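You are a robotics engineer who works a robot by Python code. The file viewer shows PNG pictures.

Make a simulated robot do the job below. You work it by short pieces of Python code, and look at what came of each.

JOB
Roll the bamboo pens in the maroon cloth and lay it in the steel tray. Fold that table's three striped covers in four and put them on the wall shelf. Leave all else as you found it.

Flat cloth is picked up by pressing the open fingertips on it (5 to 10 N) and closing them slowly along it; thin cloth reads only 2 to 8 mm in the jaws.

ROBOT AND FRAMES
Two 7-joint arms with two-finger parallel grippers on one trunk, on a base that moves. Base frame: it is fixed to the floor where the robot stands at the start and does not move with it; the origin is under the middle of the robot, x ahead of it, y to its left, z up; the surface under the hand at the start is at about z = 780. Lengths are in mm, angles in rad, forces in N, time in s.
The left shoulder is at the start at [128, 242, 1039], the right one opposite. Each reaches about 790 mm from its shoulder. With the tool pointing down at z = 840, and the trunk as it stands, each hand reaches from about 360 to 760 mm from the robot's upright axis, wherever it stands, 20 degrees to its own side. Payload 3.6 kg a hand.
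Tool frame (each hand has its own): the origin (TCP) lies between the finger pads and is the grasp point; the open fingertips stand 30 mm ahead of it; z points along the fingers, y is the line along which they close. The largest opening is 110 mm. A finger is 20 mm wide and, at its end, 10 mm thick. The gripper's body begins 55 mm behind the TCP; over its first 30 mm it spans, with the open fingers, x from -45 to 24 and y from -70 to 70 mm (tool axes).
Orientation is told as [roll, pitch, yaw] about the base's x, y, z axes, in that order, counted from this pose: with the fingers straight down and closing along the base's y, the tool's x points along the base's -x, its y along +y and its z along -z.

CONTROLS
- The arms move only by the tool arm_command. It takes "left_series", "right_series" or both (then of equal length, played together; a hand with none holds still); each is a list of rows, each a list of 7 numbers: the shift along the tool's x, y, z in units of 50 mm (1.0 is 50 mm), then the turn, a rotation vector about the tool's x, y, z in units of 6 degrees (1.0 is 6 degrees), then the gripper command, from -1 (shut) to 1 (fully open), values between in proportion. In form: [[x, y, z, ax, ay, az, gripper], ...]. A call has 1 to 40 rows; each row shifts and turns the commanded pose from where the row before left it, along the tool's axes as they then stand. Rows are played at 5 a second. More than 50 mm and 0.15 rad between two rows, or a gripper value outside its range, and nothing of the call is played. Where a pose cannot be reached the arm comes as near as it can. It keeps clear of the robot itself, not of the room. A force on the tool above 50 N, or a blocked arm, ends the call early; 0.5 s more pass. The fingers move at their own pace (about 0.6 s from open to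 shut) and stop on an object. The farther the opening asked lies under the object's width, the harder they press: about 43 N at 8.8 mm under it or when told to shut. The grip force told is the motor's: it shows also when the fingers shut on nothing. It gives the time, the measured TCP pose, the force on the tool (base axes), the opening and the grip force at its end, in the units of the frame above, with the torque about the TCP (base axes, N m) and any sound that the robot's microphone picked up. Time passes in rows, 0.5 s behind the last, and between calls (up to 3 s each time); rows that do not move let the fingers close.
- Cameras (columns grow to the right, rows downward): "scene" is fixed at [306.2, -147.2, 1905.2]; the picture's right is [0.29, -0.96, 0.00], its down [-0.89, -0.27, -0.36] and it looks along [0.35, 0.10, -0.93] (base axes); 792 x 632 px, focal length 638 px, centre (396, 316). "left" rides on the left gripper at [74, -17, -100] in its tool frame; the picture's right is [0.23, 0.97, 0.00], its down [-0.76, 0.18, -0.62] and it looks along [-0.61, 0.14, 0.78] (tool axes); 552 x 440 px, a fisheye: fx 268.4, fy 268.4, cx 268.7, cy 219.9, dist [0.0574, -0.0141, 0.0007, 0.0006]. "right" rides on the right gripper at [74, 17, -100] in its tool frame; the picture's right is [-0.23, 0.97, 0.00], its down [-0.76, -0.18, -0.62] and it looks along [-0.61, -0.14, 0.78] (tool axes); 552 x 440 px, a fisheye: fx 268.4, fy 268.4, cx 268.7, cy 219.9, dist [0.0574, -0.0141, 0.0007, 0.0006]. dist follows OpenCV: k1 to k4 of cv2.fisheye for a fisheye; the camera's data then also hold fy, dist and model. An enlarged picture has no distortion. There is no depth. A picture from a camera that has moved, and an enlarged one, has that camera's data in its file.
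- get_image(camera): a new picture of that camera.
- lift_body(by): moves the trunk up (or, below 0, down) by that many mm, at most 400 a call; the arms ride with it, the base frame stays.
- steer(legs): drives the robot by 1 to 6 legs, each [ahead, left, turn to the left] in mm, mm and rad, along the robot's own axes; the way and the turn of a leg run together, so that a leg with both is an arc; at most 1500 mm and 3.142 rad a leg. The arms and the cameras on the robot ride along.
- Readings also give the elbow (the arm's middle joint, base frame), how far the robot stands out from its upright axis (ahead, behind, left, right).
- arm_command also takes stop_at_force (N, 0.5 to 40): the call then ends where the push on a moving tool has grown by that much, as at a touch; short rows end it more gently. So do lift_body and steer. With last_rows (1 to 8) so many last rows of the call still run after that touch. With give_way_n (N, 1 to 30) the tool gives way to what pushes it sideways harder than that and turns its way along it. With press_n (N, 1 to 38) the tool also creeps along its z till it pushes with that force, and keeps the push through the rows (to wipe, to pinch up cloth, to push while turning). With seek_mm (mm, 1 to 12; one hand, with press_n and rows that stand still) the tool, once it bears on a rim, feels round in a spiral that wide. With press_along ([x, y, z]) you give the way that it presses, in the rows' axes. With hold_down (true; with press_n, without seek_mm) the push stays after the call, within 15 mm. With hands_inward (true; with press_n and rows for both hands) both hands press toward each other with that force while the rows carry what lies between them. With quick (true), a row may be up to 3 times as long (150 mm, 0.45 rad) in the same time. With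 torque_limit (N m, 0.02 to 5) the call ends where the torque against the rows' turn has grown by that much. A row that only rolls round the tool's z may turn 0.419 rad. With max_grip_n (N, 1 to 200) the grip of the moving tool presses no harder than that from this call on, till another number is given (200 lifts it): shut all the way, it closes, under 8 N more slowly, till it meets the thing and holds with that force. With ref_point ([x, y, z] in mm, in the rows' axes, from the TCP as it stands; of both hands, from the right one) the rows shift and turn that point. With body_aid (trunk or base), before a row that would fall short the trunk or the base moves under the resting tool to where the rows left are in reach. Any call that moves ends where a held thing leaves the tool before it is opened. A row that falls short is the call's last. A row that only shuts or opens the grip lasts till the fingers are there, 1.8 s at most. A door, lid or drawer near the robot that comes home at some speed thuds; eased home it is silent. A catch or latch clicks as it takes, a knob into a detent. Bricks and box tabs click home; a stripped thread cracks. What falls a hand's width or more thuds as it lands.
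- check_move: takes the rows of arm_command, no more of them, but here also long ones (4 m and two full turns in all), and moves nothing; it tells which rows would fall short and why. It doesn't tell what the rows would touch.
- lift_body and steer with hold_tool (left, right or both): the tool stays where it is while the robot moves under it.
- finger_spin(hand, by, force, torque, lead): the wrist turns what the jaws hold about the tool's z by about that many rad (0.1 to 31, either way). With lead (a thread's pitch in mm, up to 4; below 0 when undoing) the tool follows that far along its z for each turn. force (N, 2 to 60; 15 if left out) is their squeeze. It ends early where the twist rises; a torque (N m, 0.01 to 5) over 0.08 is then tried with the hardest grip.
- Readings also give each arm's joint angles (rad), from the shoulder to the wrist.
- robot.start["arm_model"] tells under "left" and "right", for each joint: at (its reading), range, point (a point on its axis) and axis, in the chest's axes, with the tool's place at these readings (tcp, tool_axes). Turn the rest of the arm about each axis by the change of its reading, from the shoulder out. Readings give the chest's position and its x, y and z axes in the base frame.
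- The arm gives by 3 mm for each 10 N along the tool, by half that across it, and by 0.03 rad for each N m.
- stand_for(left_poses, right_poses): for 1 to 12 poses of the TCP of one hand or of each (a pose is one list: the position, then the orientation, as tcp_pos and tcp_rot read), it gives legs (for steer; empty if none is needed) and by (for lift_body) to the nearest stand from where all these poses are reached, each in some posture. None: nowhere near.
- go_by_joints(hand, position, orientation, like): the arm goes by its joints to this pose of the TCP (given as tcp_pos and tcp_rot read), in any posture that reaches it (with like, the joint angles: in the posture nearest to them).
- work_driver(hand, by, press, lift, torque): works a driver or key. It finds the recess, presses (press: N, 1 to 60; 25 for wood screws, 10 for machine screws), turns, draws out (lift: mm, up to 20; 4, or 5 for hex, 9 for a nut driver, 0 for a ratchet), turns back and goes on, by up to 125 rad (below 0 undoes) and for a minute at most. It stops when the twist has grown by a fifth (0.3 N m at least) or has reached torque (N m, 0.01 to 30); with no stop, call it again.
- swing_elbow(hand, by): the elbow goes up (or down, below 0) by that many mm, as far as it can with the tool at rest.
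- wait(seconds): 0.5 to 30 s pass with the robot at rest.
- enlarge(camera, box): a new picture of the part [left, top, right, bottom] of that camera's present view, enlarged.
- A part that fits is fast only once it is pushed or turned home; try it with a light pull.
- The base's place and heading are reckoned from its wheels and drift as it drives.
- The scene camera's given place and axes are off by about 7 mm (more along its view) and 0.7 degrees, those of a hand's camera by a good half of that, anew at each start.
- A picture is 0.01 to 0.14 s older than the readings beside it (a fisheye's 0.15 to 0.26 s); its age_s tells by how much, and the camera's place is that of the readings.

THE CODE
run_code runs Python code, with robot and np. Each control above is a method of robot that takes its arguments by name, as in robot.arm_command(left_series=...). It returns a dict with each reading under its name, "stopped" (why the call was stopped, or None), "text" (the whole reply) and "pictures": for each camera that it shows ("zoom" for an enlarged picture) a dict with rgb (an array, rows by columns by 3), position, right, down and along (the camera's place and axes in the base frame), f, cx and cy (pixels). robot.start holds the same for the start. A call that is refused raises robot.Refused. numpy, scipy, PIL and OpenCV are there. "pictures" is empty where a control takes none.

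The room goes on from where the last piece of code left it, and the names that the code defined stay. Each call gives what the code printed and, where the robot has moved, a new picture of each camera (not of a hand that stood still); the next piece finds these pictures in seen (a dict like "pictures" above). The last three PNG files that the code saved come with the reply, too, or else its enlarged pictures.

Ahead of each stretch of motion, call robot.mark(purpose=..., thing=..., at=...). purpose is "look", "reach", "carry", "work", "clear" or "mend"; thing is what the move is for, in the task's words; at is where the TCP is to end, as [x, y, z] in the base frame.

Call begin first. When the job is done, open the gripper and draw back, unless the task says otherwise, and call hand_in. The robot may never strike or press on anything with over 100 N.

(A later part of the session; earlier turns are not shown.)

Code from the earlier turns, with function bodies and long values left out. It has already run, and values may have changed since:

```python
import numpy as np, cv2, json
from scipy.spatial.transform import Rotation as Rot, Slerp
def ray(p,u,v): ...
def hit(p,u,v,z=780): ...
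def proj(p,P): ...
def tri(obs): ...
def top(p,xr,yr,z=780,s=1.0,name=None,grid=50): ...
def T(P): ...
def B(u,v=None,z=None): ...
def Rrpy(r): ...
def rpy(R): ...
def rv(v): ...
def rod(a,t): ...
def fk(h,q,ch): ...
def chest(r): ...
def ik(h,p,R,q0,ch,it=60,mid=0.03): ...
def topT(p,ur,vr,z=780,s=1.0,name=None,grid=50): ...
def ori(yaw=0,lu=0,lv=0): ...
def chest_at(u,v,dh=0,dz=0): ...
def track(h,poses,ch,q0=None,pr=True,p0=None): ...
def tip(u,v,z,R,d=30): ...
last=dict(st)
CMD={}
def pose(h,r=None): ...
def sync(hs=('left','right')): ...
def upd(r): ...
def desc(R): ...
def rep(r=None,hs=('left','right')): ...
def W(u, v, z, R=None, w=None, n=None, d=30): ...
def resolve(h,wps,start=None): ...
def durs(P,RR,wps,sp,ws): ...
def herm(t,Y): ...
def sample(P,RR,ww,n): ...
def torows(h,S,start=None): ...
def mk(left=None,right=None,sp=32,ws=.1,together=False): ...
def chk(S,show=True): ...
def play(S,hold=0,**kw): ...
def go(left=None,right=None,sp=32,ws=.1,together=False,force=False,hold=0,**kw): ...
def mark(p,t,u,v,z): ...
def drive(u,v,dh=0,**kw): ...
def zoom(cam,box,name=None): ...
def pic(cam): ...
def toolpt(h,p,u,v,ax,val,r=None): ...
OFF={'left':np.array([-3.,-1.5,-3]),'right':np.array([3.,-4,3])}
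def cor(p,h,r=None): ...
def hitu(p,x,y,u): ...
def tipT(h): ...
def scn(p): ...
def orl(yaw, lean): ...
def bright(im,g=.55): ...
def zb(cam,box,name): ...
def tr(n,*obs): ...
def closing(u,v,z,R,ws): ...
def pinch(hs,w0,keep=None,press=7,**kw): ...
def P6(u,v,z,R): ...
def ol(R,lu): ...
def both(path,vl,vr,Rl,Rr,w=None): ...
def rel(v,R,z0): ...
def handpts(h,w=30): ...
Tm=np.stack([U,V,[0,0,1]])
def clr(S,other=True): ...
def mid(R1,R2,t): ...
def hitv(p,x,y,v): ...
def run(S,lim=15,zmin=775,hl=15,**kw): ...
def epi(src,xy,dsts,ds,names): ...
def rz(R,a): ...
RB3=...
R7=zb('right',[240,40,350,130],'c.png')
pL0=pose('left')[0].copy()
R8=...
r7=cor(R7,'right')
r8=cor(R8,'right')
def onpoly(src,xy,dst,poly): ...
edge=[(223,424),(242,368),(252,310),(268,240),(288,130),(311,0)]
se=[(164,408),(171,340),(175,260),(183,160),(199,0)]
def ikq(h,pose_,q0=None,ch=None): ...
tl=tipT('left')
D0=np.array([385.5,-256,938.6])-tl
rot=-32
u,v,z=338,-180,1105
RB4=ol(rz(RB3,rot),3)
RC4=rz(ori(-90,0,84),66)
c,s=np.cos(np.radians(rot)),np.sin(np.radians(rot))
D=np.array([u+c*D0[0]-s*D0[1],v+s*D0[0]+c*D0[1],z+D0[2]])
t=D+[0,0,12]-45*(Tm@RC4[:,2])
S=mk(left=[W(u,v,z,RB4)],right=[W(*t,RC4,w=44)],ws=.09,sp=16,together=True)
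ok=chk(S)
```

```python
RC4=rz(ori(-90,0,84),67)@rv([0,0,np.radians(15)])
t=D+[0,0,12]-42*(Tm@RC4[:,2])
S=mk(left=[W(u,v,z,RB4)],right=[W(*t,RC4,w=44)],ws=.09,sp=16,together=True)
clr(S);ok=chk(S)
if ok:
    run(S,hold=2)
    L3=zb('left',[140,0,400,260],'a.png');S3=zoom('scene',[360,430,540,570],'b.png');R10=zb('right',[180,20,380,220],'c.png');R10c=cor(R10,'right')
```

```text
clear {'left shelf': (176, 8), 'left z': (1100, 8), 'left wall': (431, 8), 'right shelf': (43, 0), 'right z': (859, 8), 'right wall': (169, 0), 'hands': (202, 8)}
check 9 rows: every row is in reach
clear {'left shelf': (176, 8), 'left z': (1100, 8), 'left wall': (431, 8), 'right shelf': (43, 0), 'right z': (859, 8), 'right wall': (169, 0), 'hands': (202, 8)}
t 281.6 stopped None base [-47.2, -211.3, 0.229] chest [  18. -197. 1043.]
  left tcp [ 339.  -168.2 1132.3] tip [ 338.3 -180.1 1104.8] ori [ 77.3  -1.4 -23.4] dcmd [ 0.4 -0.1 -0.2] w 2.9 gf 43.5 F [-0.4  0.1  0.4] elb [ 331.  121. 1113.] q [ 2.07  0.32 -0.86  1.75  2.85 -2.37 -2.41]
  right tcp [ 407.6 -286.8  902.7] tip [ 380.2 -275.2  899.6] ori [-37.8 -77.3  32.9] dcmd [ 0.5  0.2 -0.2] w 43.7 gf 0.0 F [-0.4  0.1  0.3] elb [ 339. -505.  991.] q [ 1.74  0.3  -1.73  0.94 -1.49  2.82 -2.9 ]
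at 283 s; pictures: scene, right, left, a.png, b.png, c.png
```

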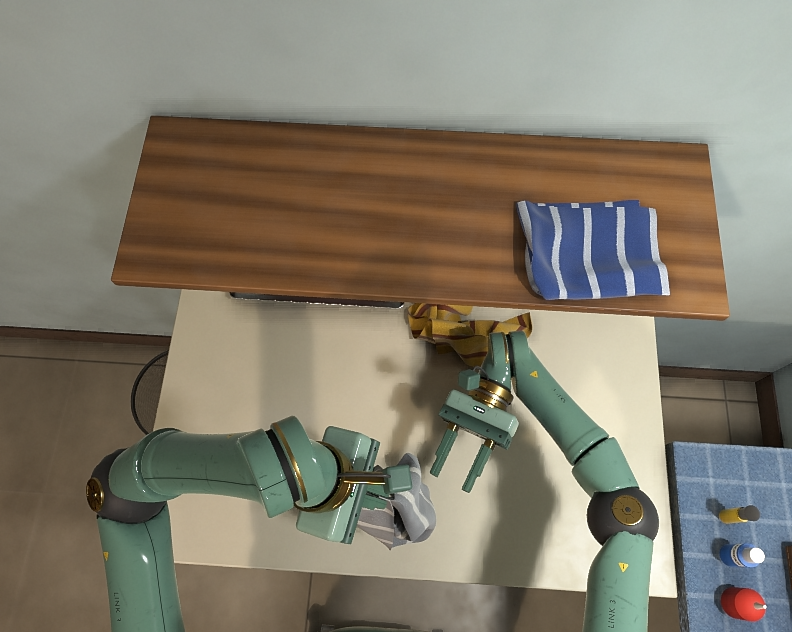

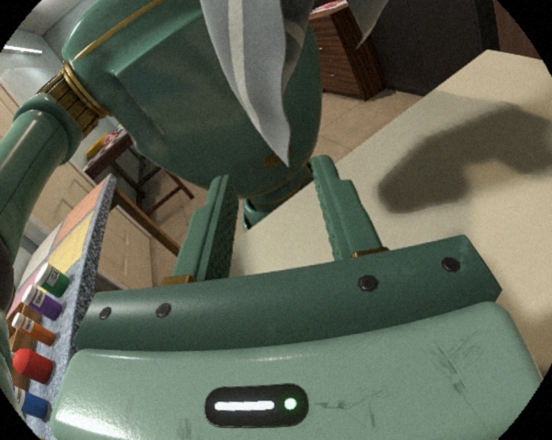

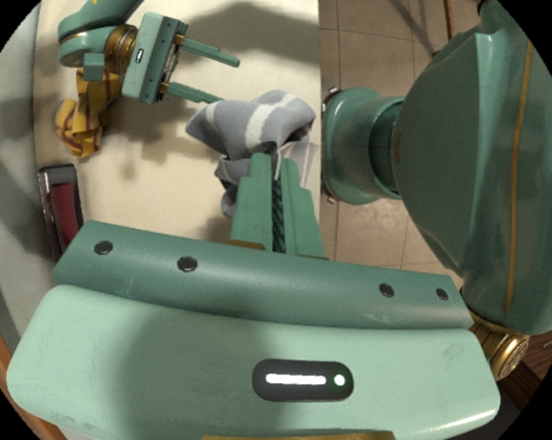

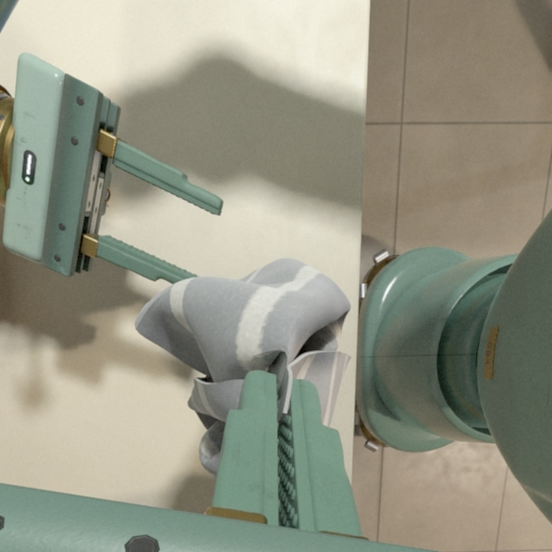

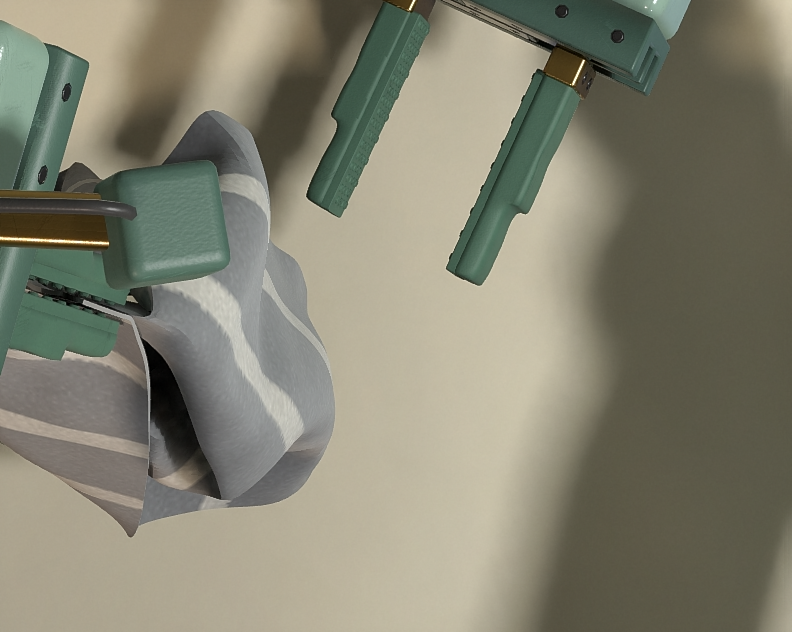

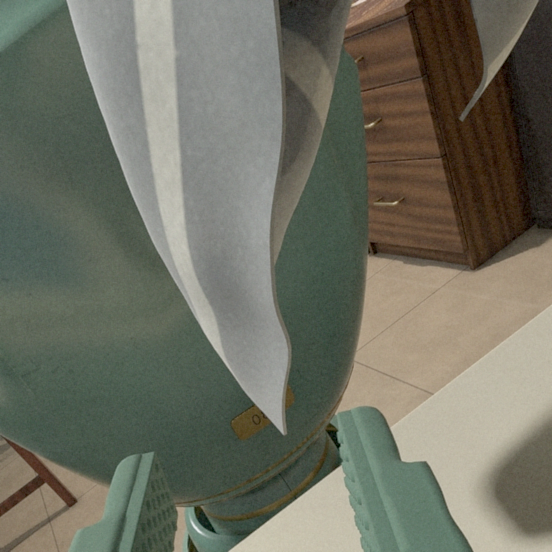

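```python
def tool(h,X): p,R=pose(h);return ((B(*X)-p)@R).round(1)
o=np.array(R10c['position']);d=ray(R10c,284,435);d/=np.linalg.norm(d)
for t in (160,180,200,220): print(t,T(o+d*t).round(),tool('right',T(o+d*t)))
print('pred',tool('right',D))
```

```text
160 [ 370. -263.  899.] [ 2.7  7.2 44.1]
180 [ 354. -259.  888.] [-6.6  6.5 61.8]
200 [ 337. -255.  878.] [-15.8   5.8  79.6]
220 [ 320. -251.  867.] [-25.    5.1  97.3]
pred [-11.4   2.5  73.6]
at 283 s; pictures: none, as the robot has not moved
```

```python
def Wt(h,x,y,z,R=None,w=None,n=None):
    p,Rc=CMD[h];return W(*T(p+Rc@[x,y,z+30]),Rc if R is None else R,w=w,n=n)
run(mk(right=[Wt('right',2,0,28,w=44,n=3)]),hold=1)
R11=zb('right',[180,40,380,240],'c.png');R11c=cor(R11,'right');S3=zoom('scene',[380,450,512,555],'b.png')
```

```text
clear {'right shelf': (119, 0), 'right z': (858, 1), 'right wall': (196, 0), 'hands': (178, 2)}
t 283.6 stopped None base [-47.2, -211.3, 0.229] chest [  18. -198. 1043.]
  right tcp [ 381.8 -275.7  901.8] tip [ 354.3 -264.   898.7] ori [-38.  -77.2  33.1] dcmd [ 0.3 -0.1 -0.1] w 43.7 gf 0.1 F [-0.4  0.1  0.3] elb [ 330. -527.  972.] q [ 1.66  0.38 -1.57  1.13 -1.33  2.53 -2.54]
at 284 s; pictures: scene, right, c.png, b.png
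```

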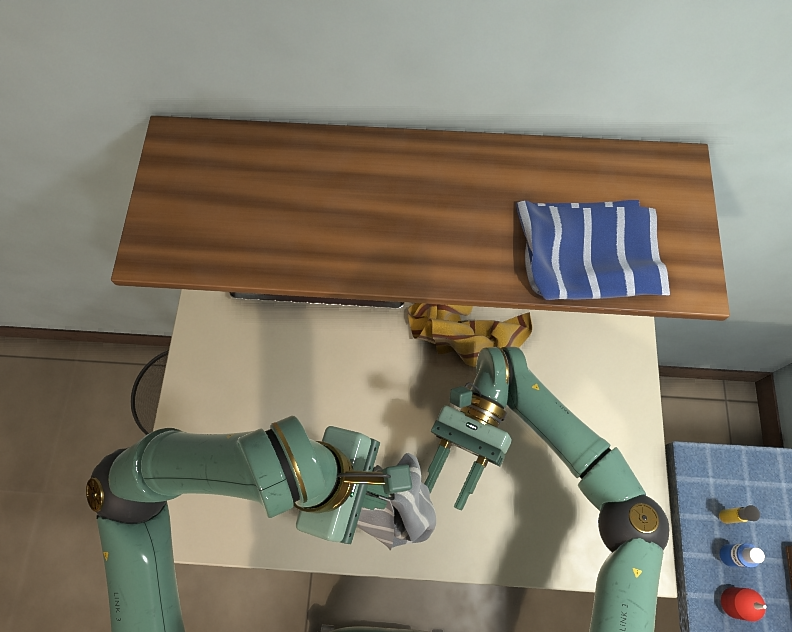

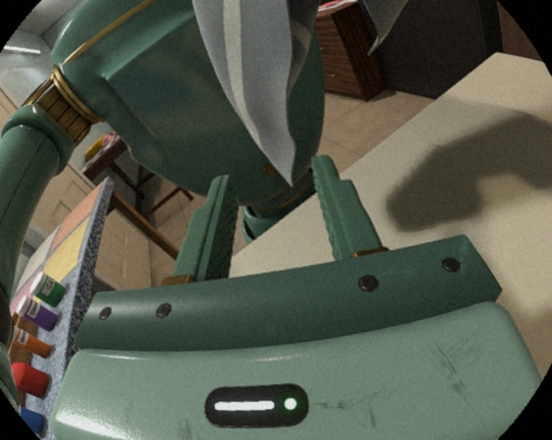

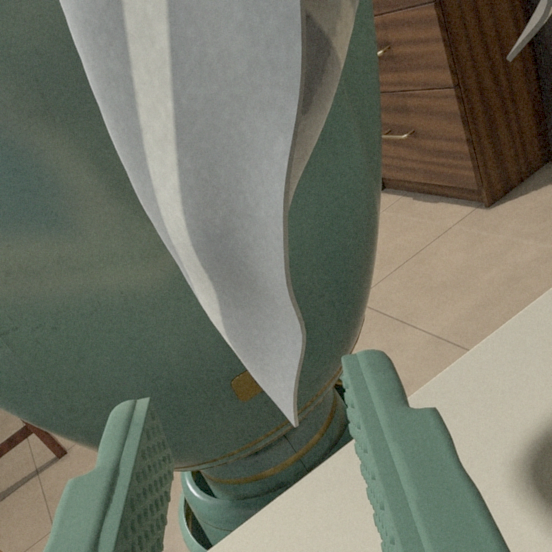

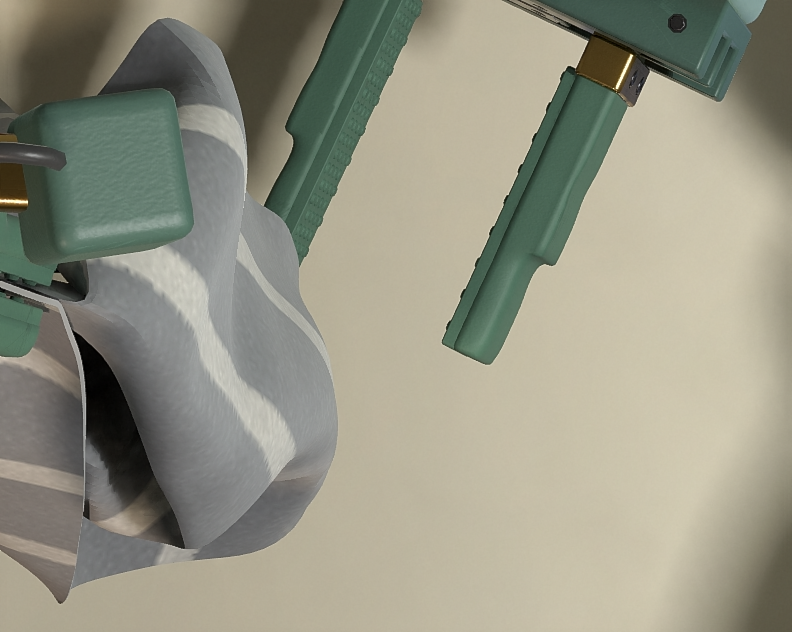

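```python
X=tr('D',(R10c,284,435),(R11c,296,427));print(tool('right',X))
X=tr('st',(R10c,223,345),(R11c,223,335));print(tool('right',X))
X=tr('kink',(R10c,290,345),(R11c,304,330));print(tool('right',X))
o=np.array(R11c['position']);d=ray(R11c,296,427);d/=np.linalg.norm(d)
for t in (150,160,170,180): print(t,T(o+d*t).round(),tool('right',T(o+d*t)))
```

```text
D [ 322.1 -251.3  868. ] [0.5 0.5]
[-26.3   5.9  67.7]
st [ 343.5 -259.1  918. ] [0.1 0.1]
[19.8 -5.  39.8]
kink [ 338.6 -239.9  903.1] [0.3 0.3]
[10.8 13.6 53.4]
150 [ 358. -258.  894.] [-2.7  7.8 29.7]
160 [ 350. -256.  888.] [-8.   7.5 38.2]
170 [ 342. -255.  882.] [-13.3   7.2  46.7]
180 [ 334. -253.  877.] [-18.5   6.8  55.2]
at 284 s; pictures: none, as the robot has not moved
```

```python
run(mk(right=[Wt('right',-4,2,40,w=44,n=4)]),hold=1)
R12=zb('right',[180,60,380,260],'c.png');R12c=cor(R12,'right');S3=zoom('scene',[380,450,512,555],'b.png')
```

```text
clear {'right shelf': (134, 0), 'right z': (849, 3), 'right wall': (221, 0), 'hands': (154, 3)}
t 284.9 stopped None base [-47.2, -211.3, 0.229] chest [  18. -197. 1044.]
  right tcp [ 346.3 -259.1  893.2] tip [ 318.9 -247.4  890.1] ori [-38.4 -77.2  33.2] dcmd [ 0.7  0.3 -0.2] w 43.7 gf 0.1 F [-0.4  0.1  0.4] elb [ 322. -540.  958.] q [ 1.6   0.42 -1.52  1.32 -1.2   2.28 -2.29]
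at 285 s; pictures: scene, right, c.png, b.png
```

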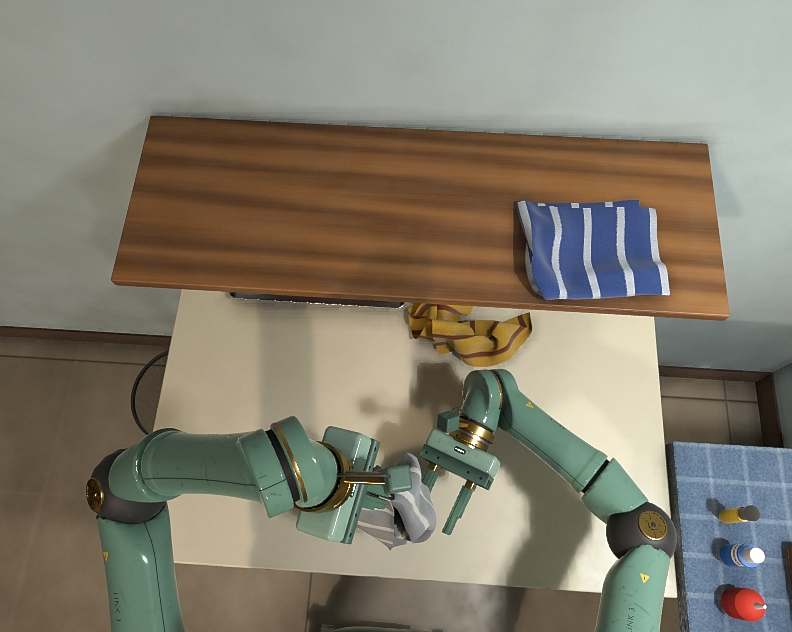

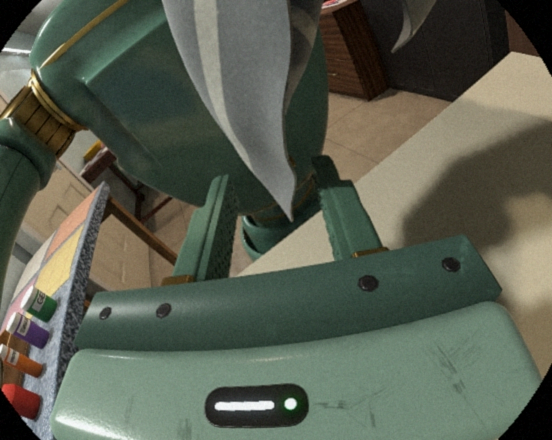

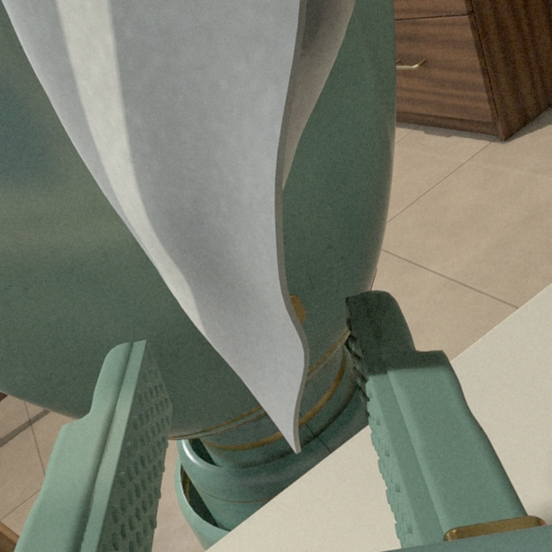

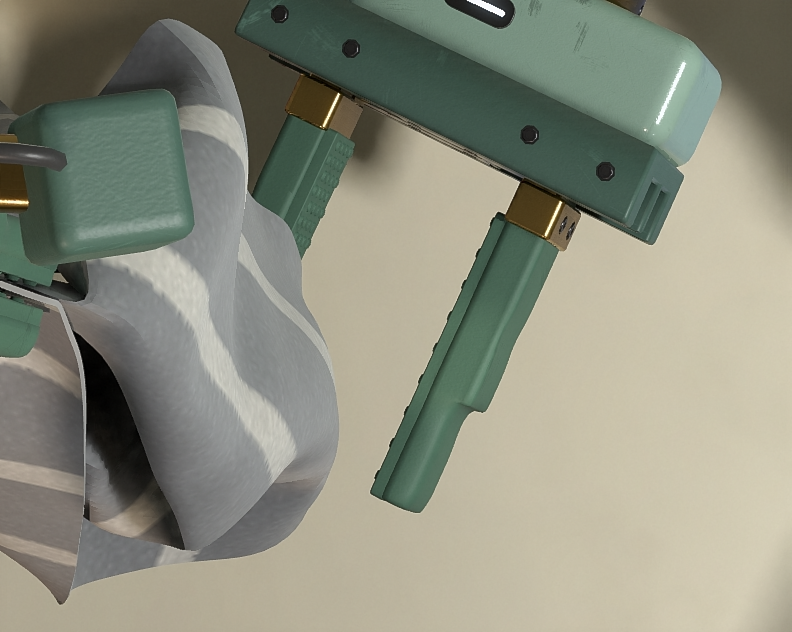

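```python
X=tr('D',(R10c,284,435),(R12c,298,453));print(tool('right',X))
X=tr('D',(R11c,296,427),(R12c,298,453));print(tool('right',X))
X=tr('st',(R10c,223,345),(R12c,203,333));print(tool('right',X))
X=tr('kink',(R10c,290,345),(R12c,306,345));print(tool('right',X))
o=np.array(R12c['position']);d=ray(R12c,298,453);d/=np.linalg.norm(d)
for t in (130,140,150,160): print(t,T(o+d*t).round(),tool('right',T(o+d*t)))
```

```text
D [ 332.2 -253.7  874.4] [0.3 0.3]
[-16.6   3.9  17. ]
D [ 338.4 -254.1  879.8] [0. 0.]
[-11.5   4.7  10.6]
st [ 325.1 -255.2  910.4] [0.2 0.2]
[17.4 -9.6 19.1]
kink [ 346.7 -242.7  907.1] [0.1 0.1]
[18.  10.9  4.6]
130 [ 345. -255.  886.] [-5.5  5.3  3.2]
140 [ 338. -254.  880.] [-11.8   4.7  10.9]
150 [ 331. -253.  873.] [-18.1   4.1  18.7]
160 [ 323. -252.  866.] [-24.4   3.6  26.4]
at 285 s; pictures: none, as the robot has not moved
```

```python
run(mk(right=[Wt('right',1,1,2,w=30,n=1),Wt('right',2,2,4,w=16,n=1),Wt('right',2,2,4,w=0,n=1),Wt('right',2.5,2,4,w=0,n=2)]))
R13=zb('right',[180,60,380,260],'c.png');S3=zoom('scene',[380,450,512,555],'b.png')
```

```text
clear {'right shelf': (152, 4), 'right z': (850, 0), 'right wall': (253, 0), 'hands': (149, 4)}
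t 286.8 stopped None base [-47.2, -211.3, 0.229] chest [  18. -197. 1044.]
  right tcp [ 343.  -255.8  894.6] tip [ 315.6 -244.1  891.5] ori [-38.3 -77.4  33. ] dcmd [ 0.3 -0.4 -0.3] w 1.9 gf 43.2 F [-0.5  0.   0.3] elb [ 322. -540.  957.] q [ 1.59  0.42 -1.52  1.33 -1.19  2.26 -2.27]
at 287 s; pictures: scene, right, c.png, b.png
```

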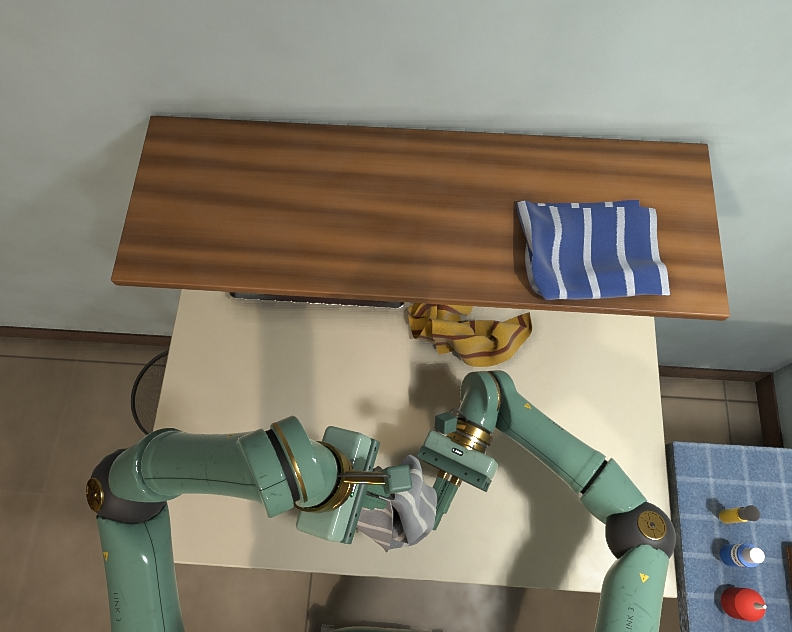

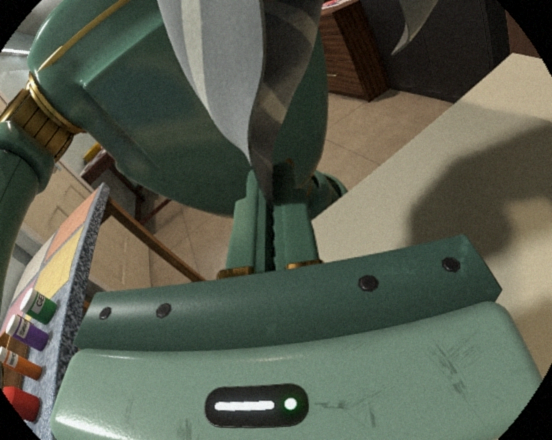

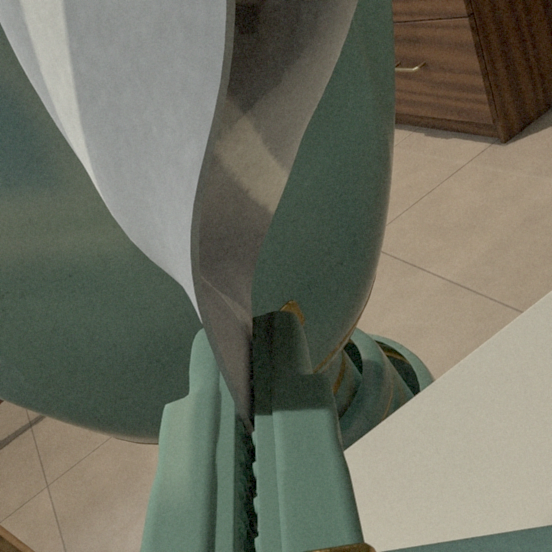

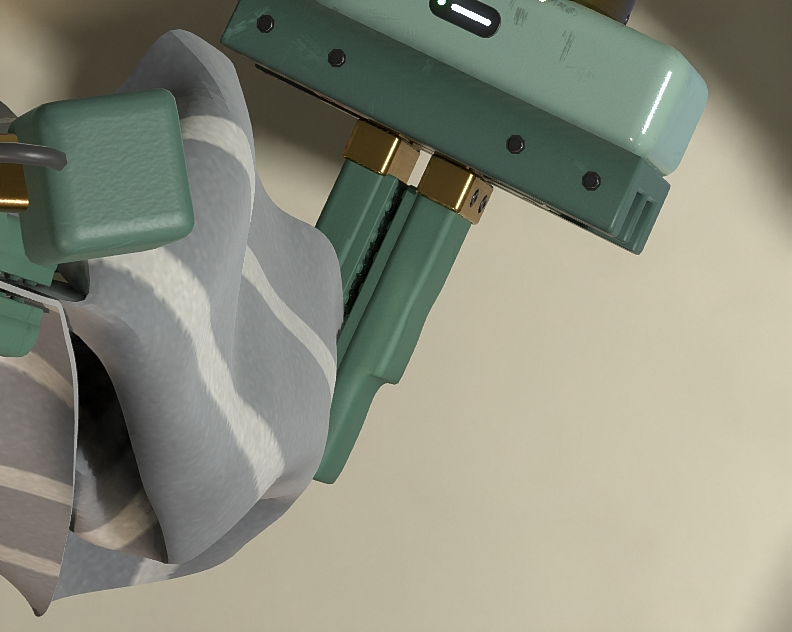

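```python
mark('work','grey striped cover',415,-315,1268)
RH=ori(-90,33,12);RL1=ori(-90,0,-75)
Rl=CMD['left'][1]
wr=[W(375,-320,990,rz(ori(-90,0,58),20)),W(420,-345,1140,ori(-90,22,26)),W(425,-342,1155,ori(-90,24,24),n=2),W(430,-320,1215,ori(-90,30,16)),W(430,-310,1245,RH)]
wl=[W(355,-165,1110,ori(-262,5,-24)),W(385,-160,1130,ori(-225,12,-28)),W(387,-155,1130,ori(-215,12,-29),w=40,n=2),W(400,-90,1050,ori(-150,8,-48),w=44),W(415,-130,975,RL1,w=44)]
S=mk(left=wl,right=wr,together=True,sp=30,ws=.125);clr(S);chk(S)
for h in S: track(h,[(s[0],s[1]) for s in S[h][5::6]+[S[h][-1]]],chest(last),last[h+'_joint angles'])
print([round(np.linalg.norm((a[0]+30*a[1][:,2])-(b[0]+30*b[1][:,2]))) for a,b in zip(S['left'],S['right']) if a[2]<5])
```

```text
clear {'left shelf': (91, 26), 'left z': (907, 40), 'left wall': (351, 25), 'right shelf': (53, 6), 'right z': (854, 0), 'right wall': (254, 0), 'hands': (134, 14)}
check 41 rows: every row is in reach
left [ 346. -159. 1135.] q [ 2.03  0.32 -0.8   1.77  2.84 -2.46 -2.16] err 0 0.00 w0 elb [ 332.  123. 1103.] wr [ 339.  -81. 1308.]
left [ 362. -150. 1144.] q [ 1.98  0.29 -0.7   1.77  2.83 -2.6  -1.72] err 0 0.00 w0 elb [ 336.  117. 1091.] wr [ 340.  -68. 1314.]
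left [ 380. -144. 1156.] q [ 1.94  0.26 -0.59  1.76  2.82 -2.73 -1.14] err 0 0.00 w0 elb [ 340.  109. 1080.] wr [ 342.  -54. 1319.]
left [ 390. -100. 1122.] q [ 1.7   0.35 -0.4   1.86  2.81 -2.69 -0.63] err 0 0.00 w0 elb [ 333.  139. 1011.] wr [ 368.   16. 1271.]
left [ 397.  -68. 1061.] q [ 1.33  0.3  -0.11  2.    2.76 -2.72 -0.05] err 0 0.00 w0 elb [307. 133. 908.] wr [ 380.   77. 1182.]
left [ 408.  -89. 1006.] q [ 1.05  0.05  0.1   1.97  2.65 -2.7   0.4 ] err 0 0.00 w0 elb [268.  63. 829.] wr [ 412.   87. 1079.]
left [ 415. -101.  983.] q [ 0.95 -0.09  0.19  1.97  2.55 -2.69  0.55] err 0 0.00 w0 elb [245.  21. 806.] wr [ 415.   82. 1032.]
right [ 368. -317.  957.] q [ 1.69  0.8  -1.33  1.67 -1.1   1.82 -1.83] err 0 0.00 w0 elb [ 271. -644. 1001.] wr [ 483. -449. 1030.]
right [ 395. -351. 1067.] q [ 2.05  0.99 -1.24  1.9  -1.36  1.58 -1.22] err 0 0.00 w0 elb [ 226. -685. 1081.] wr [ 396. -484. 1203.]
right [ 411. -357. 1173.] q [ 2.48  0.83 -1.35  1.79 -1.74  1.84 -1.02] err 0 0.00 w0 elb [ 224. -649. 1175.] wr [ 339. -434. 1331.]
right [ 415. -340. 1214.] q [ 2.61  0.7  -1.4   1.67 -1.81  1.93 -1.07] err 0 0.00 w0 elb [ 225. -618. 1213.] wr [ 329. -400. 1372.]
right [ 415. -326. 1243.] q [ 2.7   0.61 -1.44  1.58 -1.86  2.   -1.12] err 0 0.00 w0 elb [ 220. -594. 1240.] wr [ 320. -375. 1401.]
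right [ 414. -319. 1263.] q [ 2.75  0.55 -1.47  1.51 -1.9   2.04 -1.16] err 0 0.00 w0 elb [ 215. -577. 1255.] wr [ 314. -359. 1419.]
right [ 414. -316. 1270.] q [ 2.77  0.53 -1.47  1.48 -1.91  2.06 -1.18] err 0 0.00 w0 elb [ 214. -571. 1261.] wr [ 311. -353. 1425.]
[223, 220, 216, 212, 208, 205, 203, 201, 197, 193, 188, 184, 181, 181, 182, 185, 189]
at 287 s; pictures: scene
```

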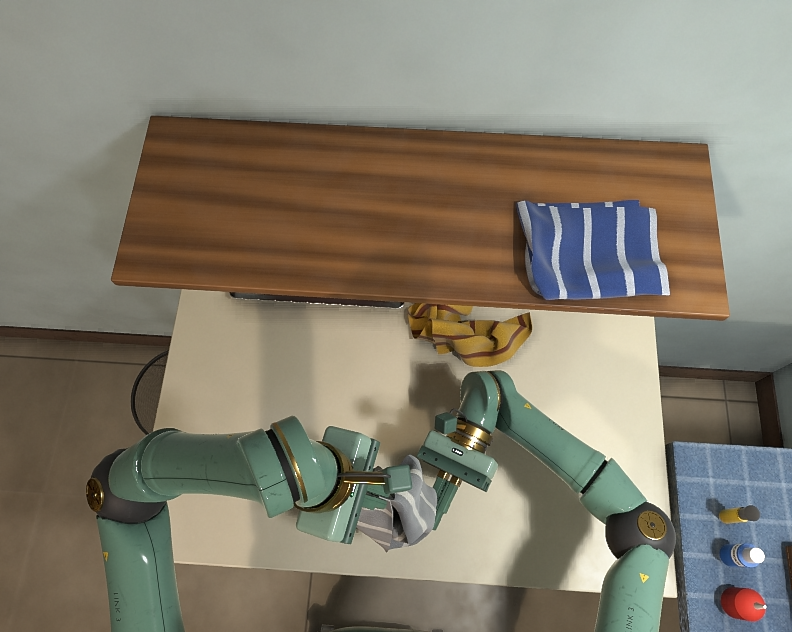

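```python
wl=[W(360,-165,1110,ori(-262,10,-25)),W(395,-160,1125,ori(-235,20,-29)),W(397,-155,1125,ori(-228,21,-30),w=40,n=2),W(410,-110,1100,ori(-200,22,-38),w=44),W(420,-95,1070,ori(-175,22,-45),w=44)]
S=mk(left=wl,right=wr,together=True,sp=30,ws=.125);clr(S);chk(S)
track('left',[(s[0],s[1]) for s in S['left'][5::6]+[S['left'][-1]]],chest(last),last['left_joint angles'])
run(S,hold=2)
S3=zoom('scene',[400,330,640,540],'a.png');L3=zb('left',[160,0,540,300],'b.png');R3=zb('right',[100,0,440,260],'c.png')
```

```text
clear {'left shelf': (98, 28), 'left z': (1044, 28), 'left wall': (358, 28), 'right shelf': (53, 6), 'right z': (854, 0), 'right wall': (254, 0), 'hands': (131, 15)}
check 29 rows: every row is in reach
left [ 348. -158. 1135.] q [ 1.98  0.29 -0.72  1.81  2.84 -2.56 -2.06] err 0 0.00 w0 elb [ 337.  114. 1091.] wr [ 331.  -79. 1306.]
left [ 367. -150. 1142.] q [ 1.91  0.25 -0.61  1.85  2.83 -2.76 -1.63] err 0 0.00 w0 elb [ 342.  105. 1073.] wr [ 325.  -65. 1306.]
left [ 386. -144. 1149.] q [ 1.86  0.23 -0.53  1.88  2.74 -2.83 -1.28] err 0 0.00 w0 elb [ 343.  102. 1059.] wr [ 322.  -52. 1303.]
left [ 400.  -92. 1122.] q [ 1.62  0.3  -0.3   2.01  2.69 -2.83 -0.86] err 0 0.00 w0 elb [334. 129. 990.] wr [ 333.   22. 1259.]
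left [ 410.  -74. 1089.] q [ 1.42  0.26 -0.13  2.08  2.62 -2.83 -0.54] err 0 0.00 w0 elb [320. 120. 930.] wr [ 346.   56. 1211.]
clear {'left shelf': (98, 28), 'left z': (1044, 28), 'left wall': (358, 28), 'right shelf': (53, 6), 'right z': (854, 0), 'right wall': (254, 0), 'hands': (131, 15)}
t 293.1 stopped None base [-47.2, -211.4, 0.229] chest [  18. -197. 1044.]
  left tcp [ 410.2  -75.  1088.9] tip [ 420.2  -95.7 1069.6] ori [-175.1   21.7  -45. ] dcmd [ 0.3 -0.7 -0.3] w 44.1 gf 0.1 F [-0.1 -0.2  0.5] elb [ 258.  265. 1032.] q [ 1.76  0.85 -0.78  2.08  2.22 -1.61 -1.31]
  right tcp [ 414.7 -316.4 1268.9] tip [ 430.8 -310.5 1244.3] ori [-89.8  32.8  12.1] dcmd [ 0.9 -0.5 -0.6] w 1.9 gf 42.9 F [-0.5  0.2 -0.1] elb [ 212. -571. 1261.] q [ 2.77  0.53 -1.48  1.48 -1.9   2.05 -1.19]
at 294 s; pictures: scene, right, left, a.png, b.png, c.png
```

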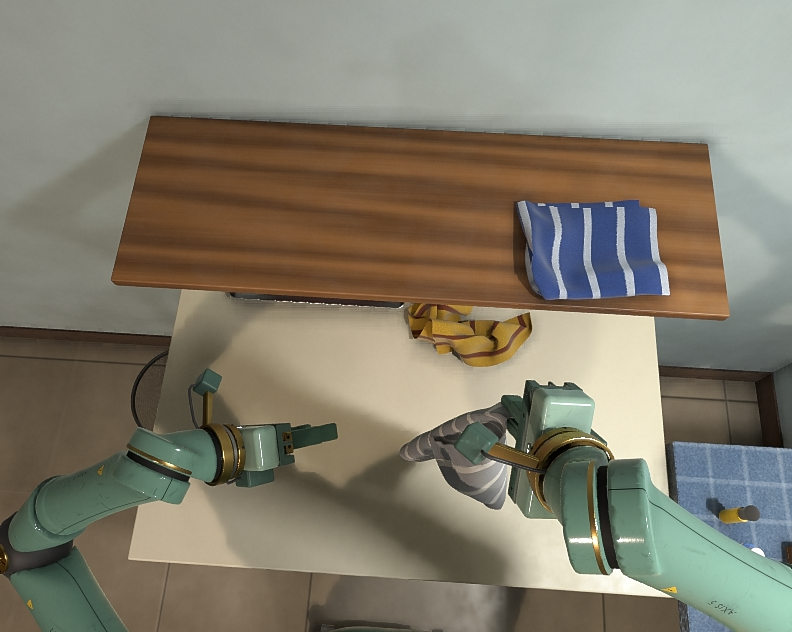

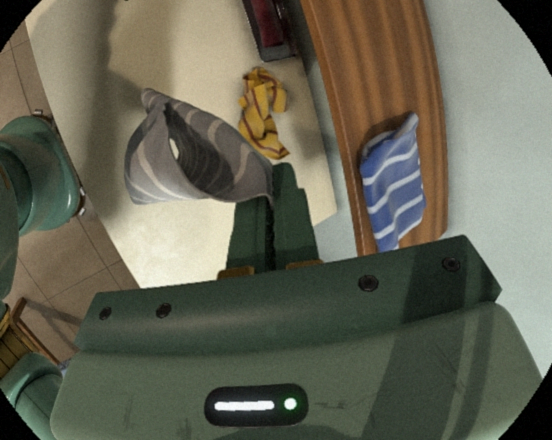

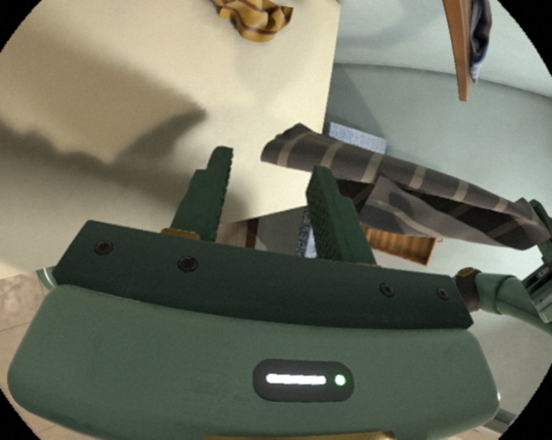

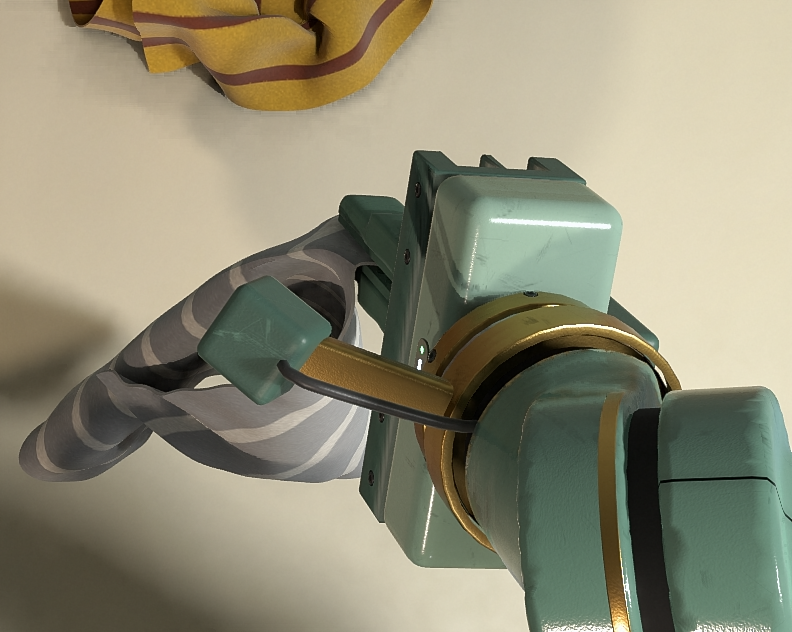

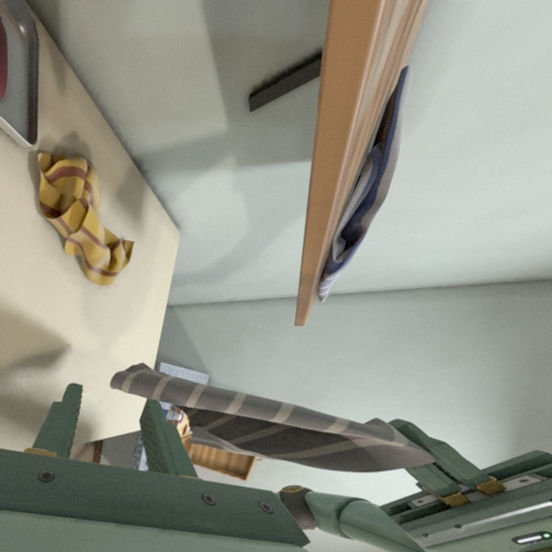

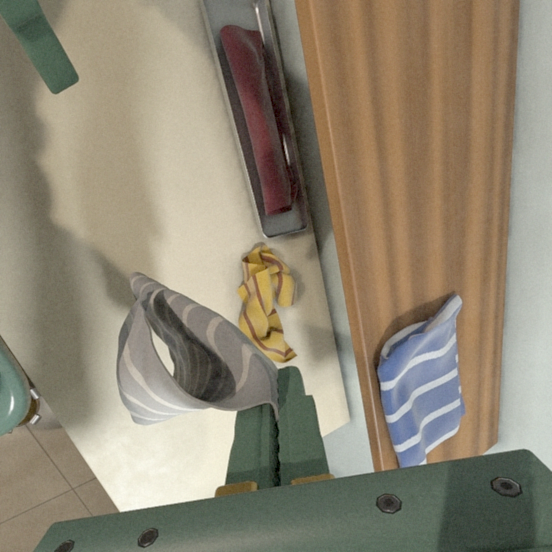

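```python
L3=zb('left',[320,130,480,270],'a.png');R3=zb('right',[110,75,290,225],'b.png');S3=zoom('scene',[390,400,530,520],'c.png')
L3c=cor(L3,'left');R3c=cor(R3,'right')
```

```text
at 298 s; pictures: a.png, b.png, c.png
```

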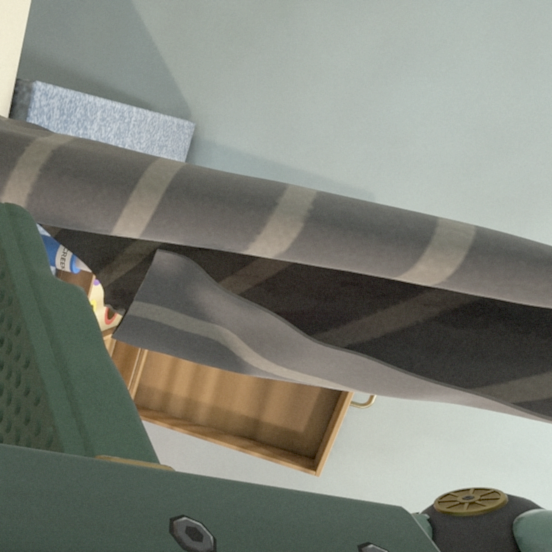

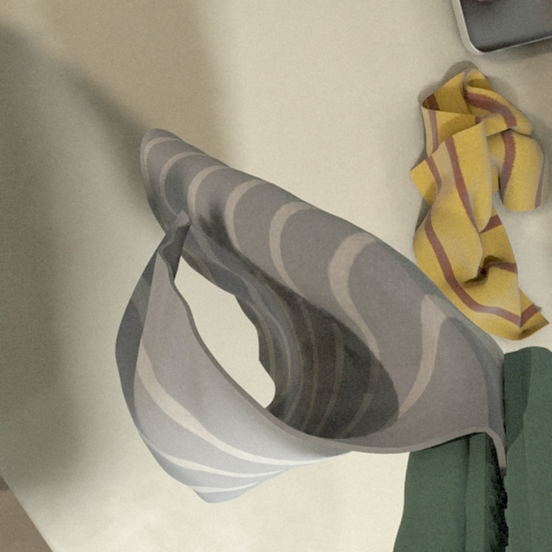

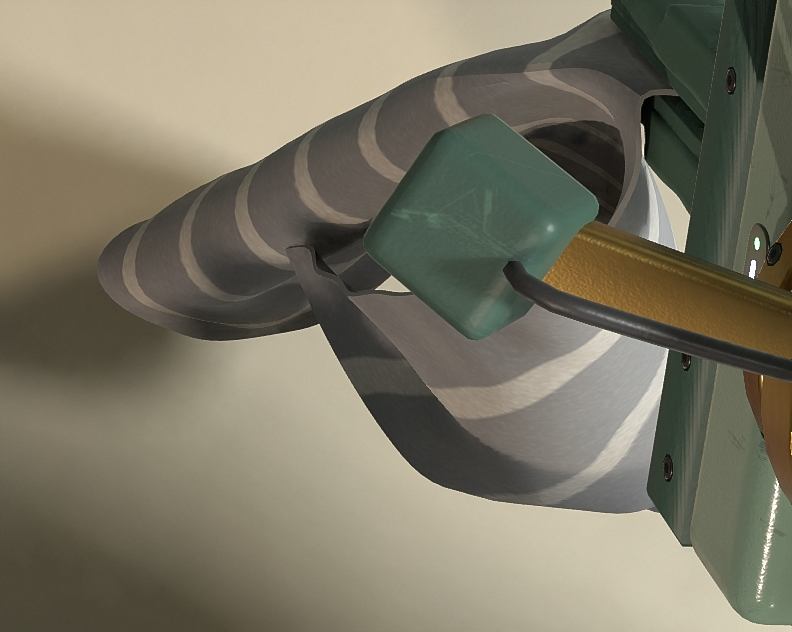

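```python
s3=scn(S3)
C=tr('C',(L3c,158,249),(s3,289,249));tr('C',(L3c,158,249),(R3c,183,212));tr('C3',(L3c,158,249),(R3c,183,212),(s3,289,249))
tr('s in',(L3c,136,300),(s3,336,357));tr('s out',(L3c,127,314),(s3,360,392))
edgeR=[(183,212),(190,224),(178,262),(174,283),(190,315),(205,352),(250,398),(320,438),(400,450),(490,432)]
for xy in [(176,251),(200,268),(222,288),(270,313),(320,343),(400,372),(500,402)]: print(xy,onpoly(L3c,xy,R3c,edgeR))
# the other lobe's silhouette
print(T(hit(s3,100,262,z=830)),T(hit(s3,289,249,z=1000)))
```

```text
C [ 404.7 -245.3 1085.8] [6.3 6.3]
C [ 406.6 -250.  1085.4] [3.7 3.7]
C3 [ 404.1 -247.5 1085. ] [6.7 2.3 6.3]
s in [ 380.8 -258.5 1079.5] [6.7 6.7]
s out [ 373.1 -264.9 1075.8] [6.4 6.4]
(176, 251) (array([ 402.1, -328.8, 1072.6]), np.float64(0.5))
(200, 268) (array([ 397.9, -321.8, 1086.9]), np.float64(0.5))
(222, 288) (array([ 393.2, -311. , 1100.5]), np.float64(0.3))
(270, 313) (array([ 396.9, -256.4, 1128.2]), np.float64(0.1))
(320, 343) (array([ 385. , -291.4, 1143.9]), np.float64(0.1))
(400, 372) (array([ 383.3, -288.3, 1170.7]), np.float64(0.1))
(500, 402) (array([ 388.6, -258.4, 1195.8]), np.float64(0.2))
[ 434.47 -199.08  830.  ] [ 413.1  -249.09 1000.  ]
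at 298 s; pictures: none, as the robot has not moved
```

```python
RH2=rz(RH,40);RL1=rz(ori(-90,0,-84),-10)
Cp=np.array([455-60.5,-310+30,1085])
t=Cp+[0,0,13]-50*(Tm@RL1[:,2]);print(t)
mark('reach','grey striped cover',*(Cp+[0,8,13]))
S=mk(left=[W(*t,RL1,w=30)],right=[W(455,-310,1245,RH2)],together=True,sp=24,ws=.12);clr(S);chk(S)
for h in S: track(h,[(s[0],s[1]) for s in S[h][5::6]+[S[h][-1]]],chest(last),last[h+'_joint angles'])
run(S,hold=3)
S3=zoom('scene',[400,400,540,520],'a.png');L7=zb('left',[160,40,400,280],'b.png');R3=zb('right',[110,75,290,225],'c.png');L7c=cor(L7,'left');R3c=cor(R3,'right')
```

```text
[ 403.13 -231.03 1103.23]
clear {'left shelf': (76, 14), 'left z': (1014, 17), 'left wall': (336, 14), 'right shelf': (150, 18), 'right z': (1238, 18), 'right wall': (348, 18), 'hands': (148, 18)}
check 19 rows: every row is in reach
left [ 410. -104. 1093.] q [ 1.8   0.77 -0.87  1.93  2.39 -1.57 -1.08] err 0 0.00 w0 elb [ 276.  246. 1039.] wr [ 384.   41. 1213.]
left [ 409. -163. 1101.] q [ 1.74  0.65 -0.94  1.78  2.6  -1.32 -0.71] err 0 0.00 w0 elb [ 298.  215. 1019.] wr [ 436.   12. 1172.]
left [ 408. -201. 1106.] q [ 1.65  0.6  -0.96  1.8   2.62 -1.01 -0.49] err 0 0.00 w0 elb [304. 200. 991.] wr [ 441.  -15. 1127.]
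left [ 408. -202. 1106.] q [ 1.64  0.6  -0.96  1.8   2.62 -1.   -0.49] err 0 0.00 w0 elb [304. 200. 991.] wr [ 441.  -16. 1126.]
right [ 421. -318. 1270.] q [ 2.74  0.55 -1.46  1.45 -1.83  2.   -1.34] err 0 0.00 w0 elb [ 218. -578. 1253.] wr [ 326. -372. 1425.]
right [ 436. -322. 1270.] q [ 2.67  0.56 -1.44  1.34 -1.7   1.96 -1.7 ] err 0 0.00 w0 elb [ 230. -581. 1239.] wr [ 363. -403. 1425.]
right [ 446. -325. 1270.] q [ 2.63  0.54 -1.44  1.22 -1.63  2.   -1.98] err 0 0.00 w0 elb [ 239. -575. 1234.] wr [ 391. -419. 1425.]
right [ 446. -325. 1270.] q [ 2.63  0.54 -1.44  1.22 -1.63  2.   -1.99] err 0 0.00 w0 elb [ 240. -575. 1234.] wr [ 392. -420. 1425.]
clear {'left shelf': (76, 14), 'left z': (1014, 17), 'left wall': (336, 14), 'right shelf': (150, 18), 'right z': (1238, 18), 'right wall': (348, 18), 'hands': (148, 18)}
t 303.0 stopped None base [-47.2, -211.3, 0.229] chest [  18. -198. 1043.]
  left tcp [ 409.3 -202.6 1106.3] tip [ 404.1 -231.9 1103.1] ori [-100.1  -14.6  -82.5] dcmd [ 1.  -0.9 -0.1] w 30.0 gf 0.1 F [-0.1  0.1  0.5] elb [306. 194. 983.] q [ 1.61  0.57 -0.92  1.8   2.58 -1.03 -0.44]
  right tcp [ 448.1 -325.  1269.3] tip [ 456.7 -310.1 1244.8] ori [-50.3  17.6  30.5] dcmd [ 1.7 -0.1 -0.2] w 1.9 gf 43.3 F [-0.5  0.1  0.1] elb [ 242. -574. 1232.] q [ 2.62  0.54 -1.41  1.21 -1.65  2.02 -1.99]
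at 303 s; pictures: scene, right, left, a.png, b.png, c.png
```

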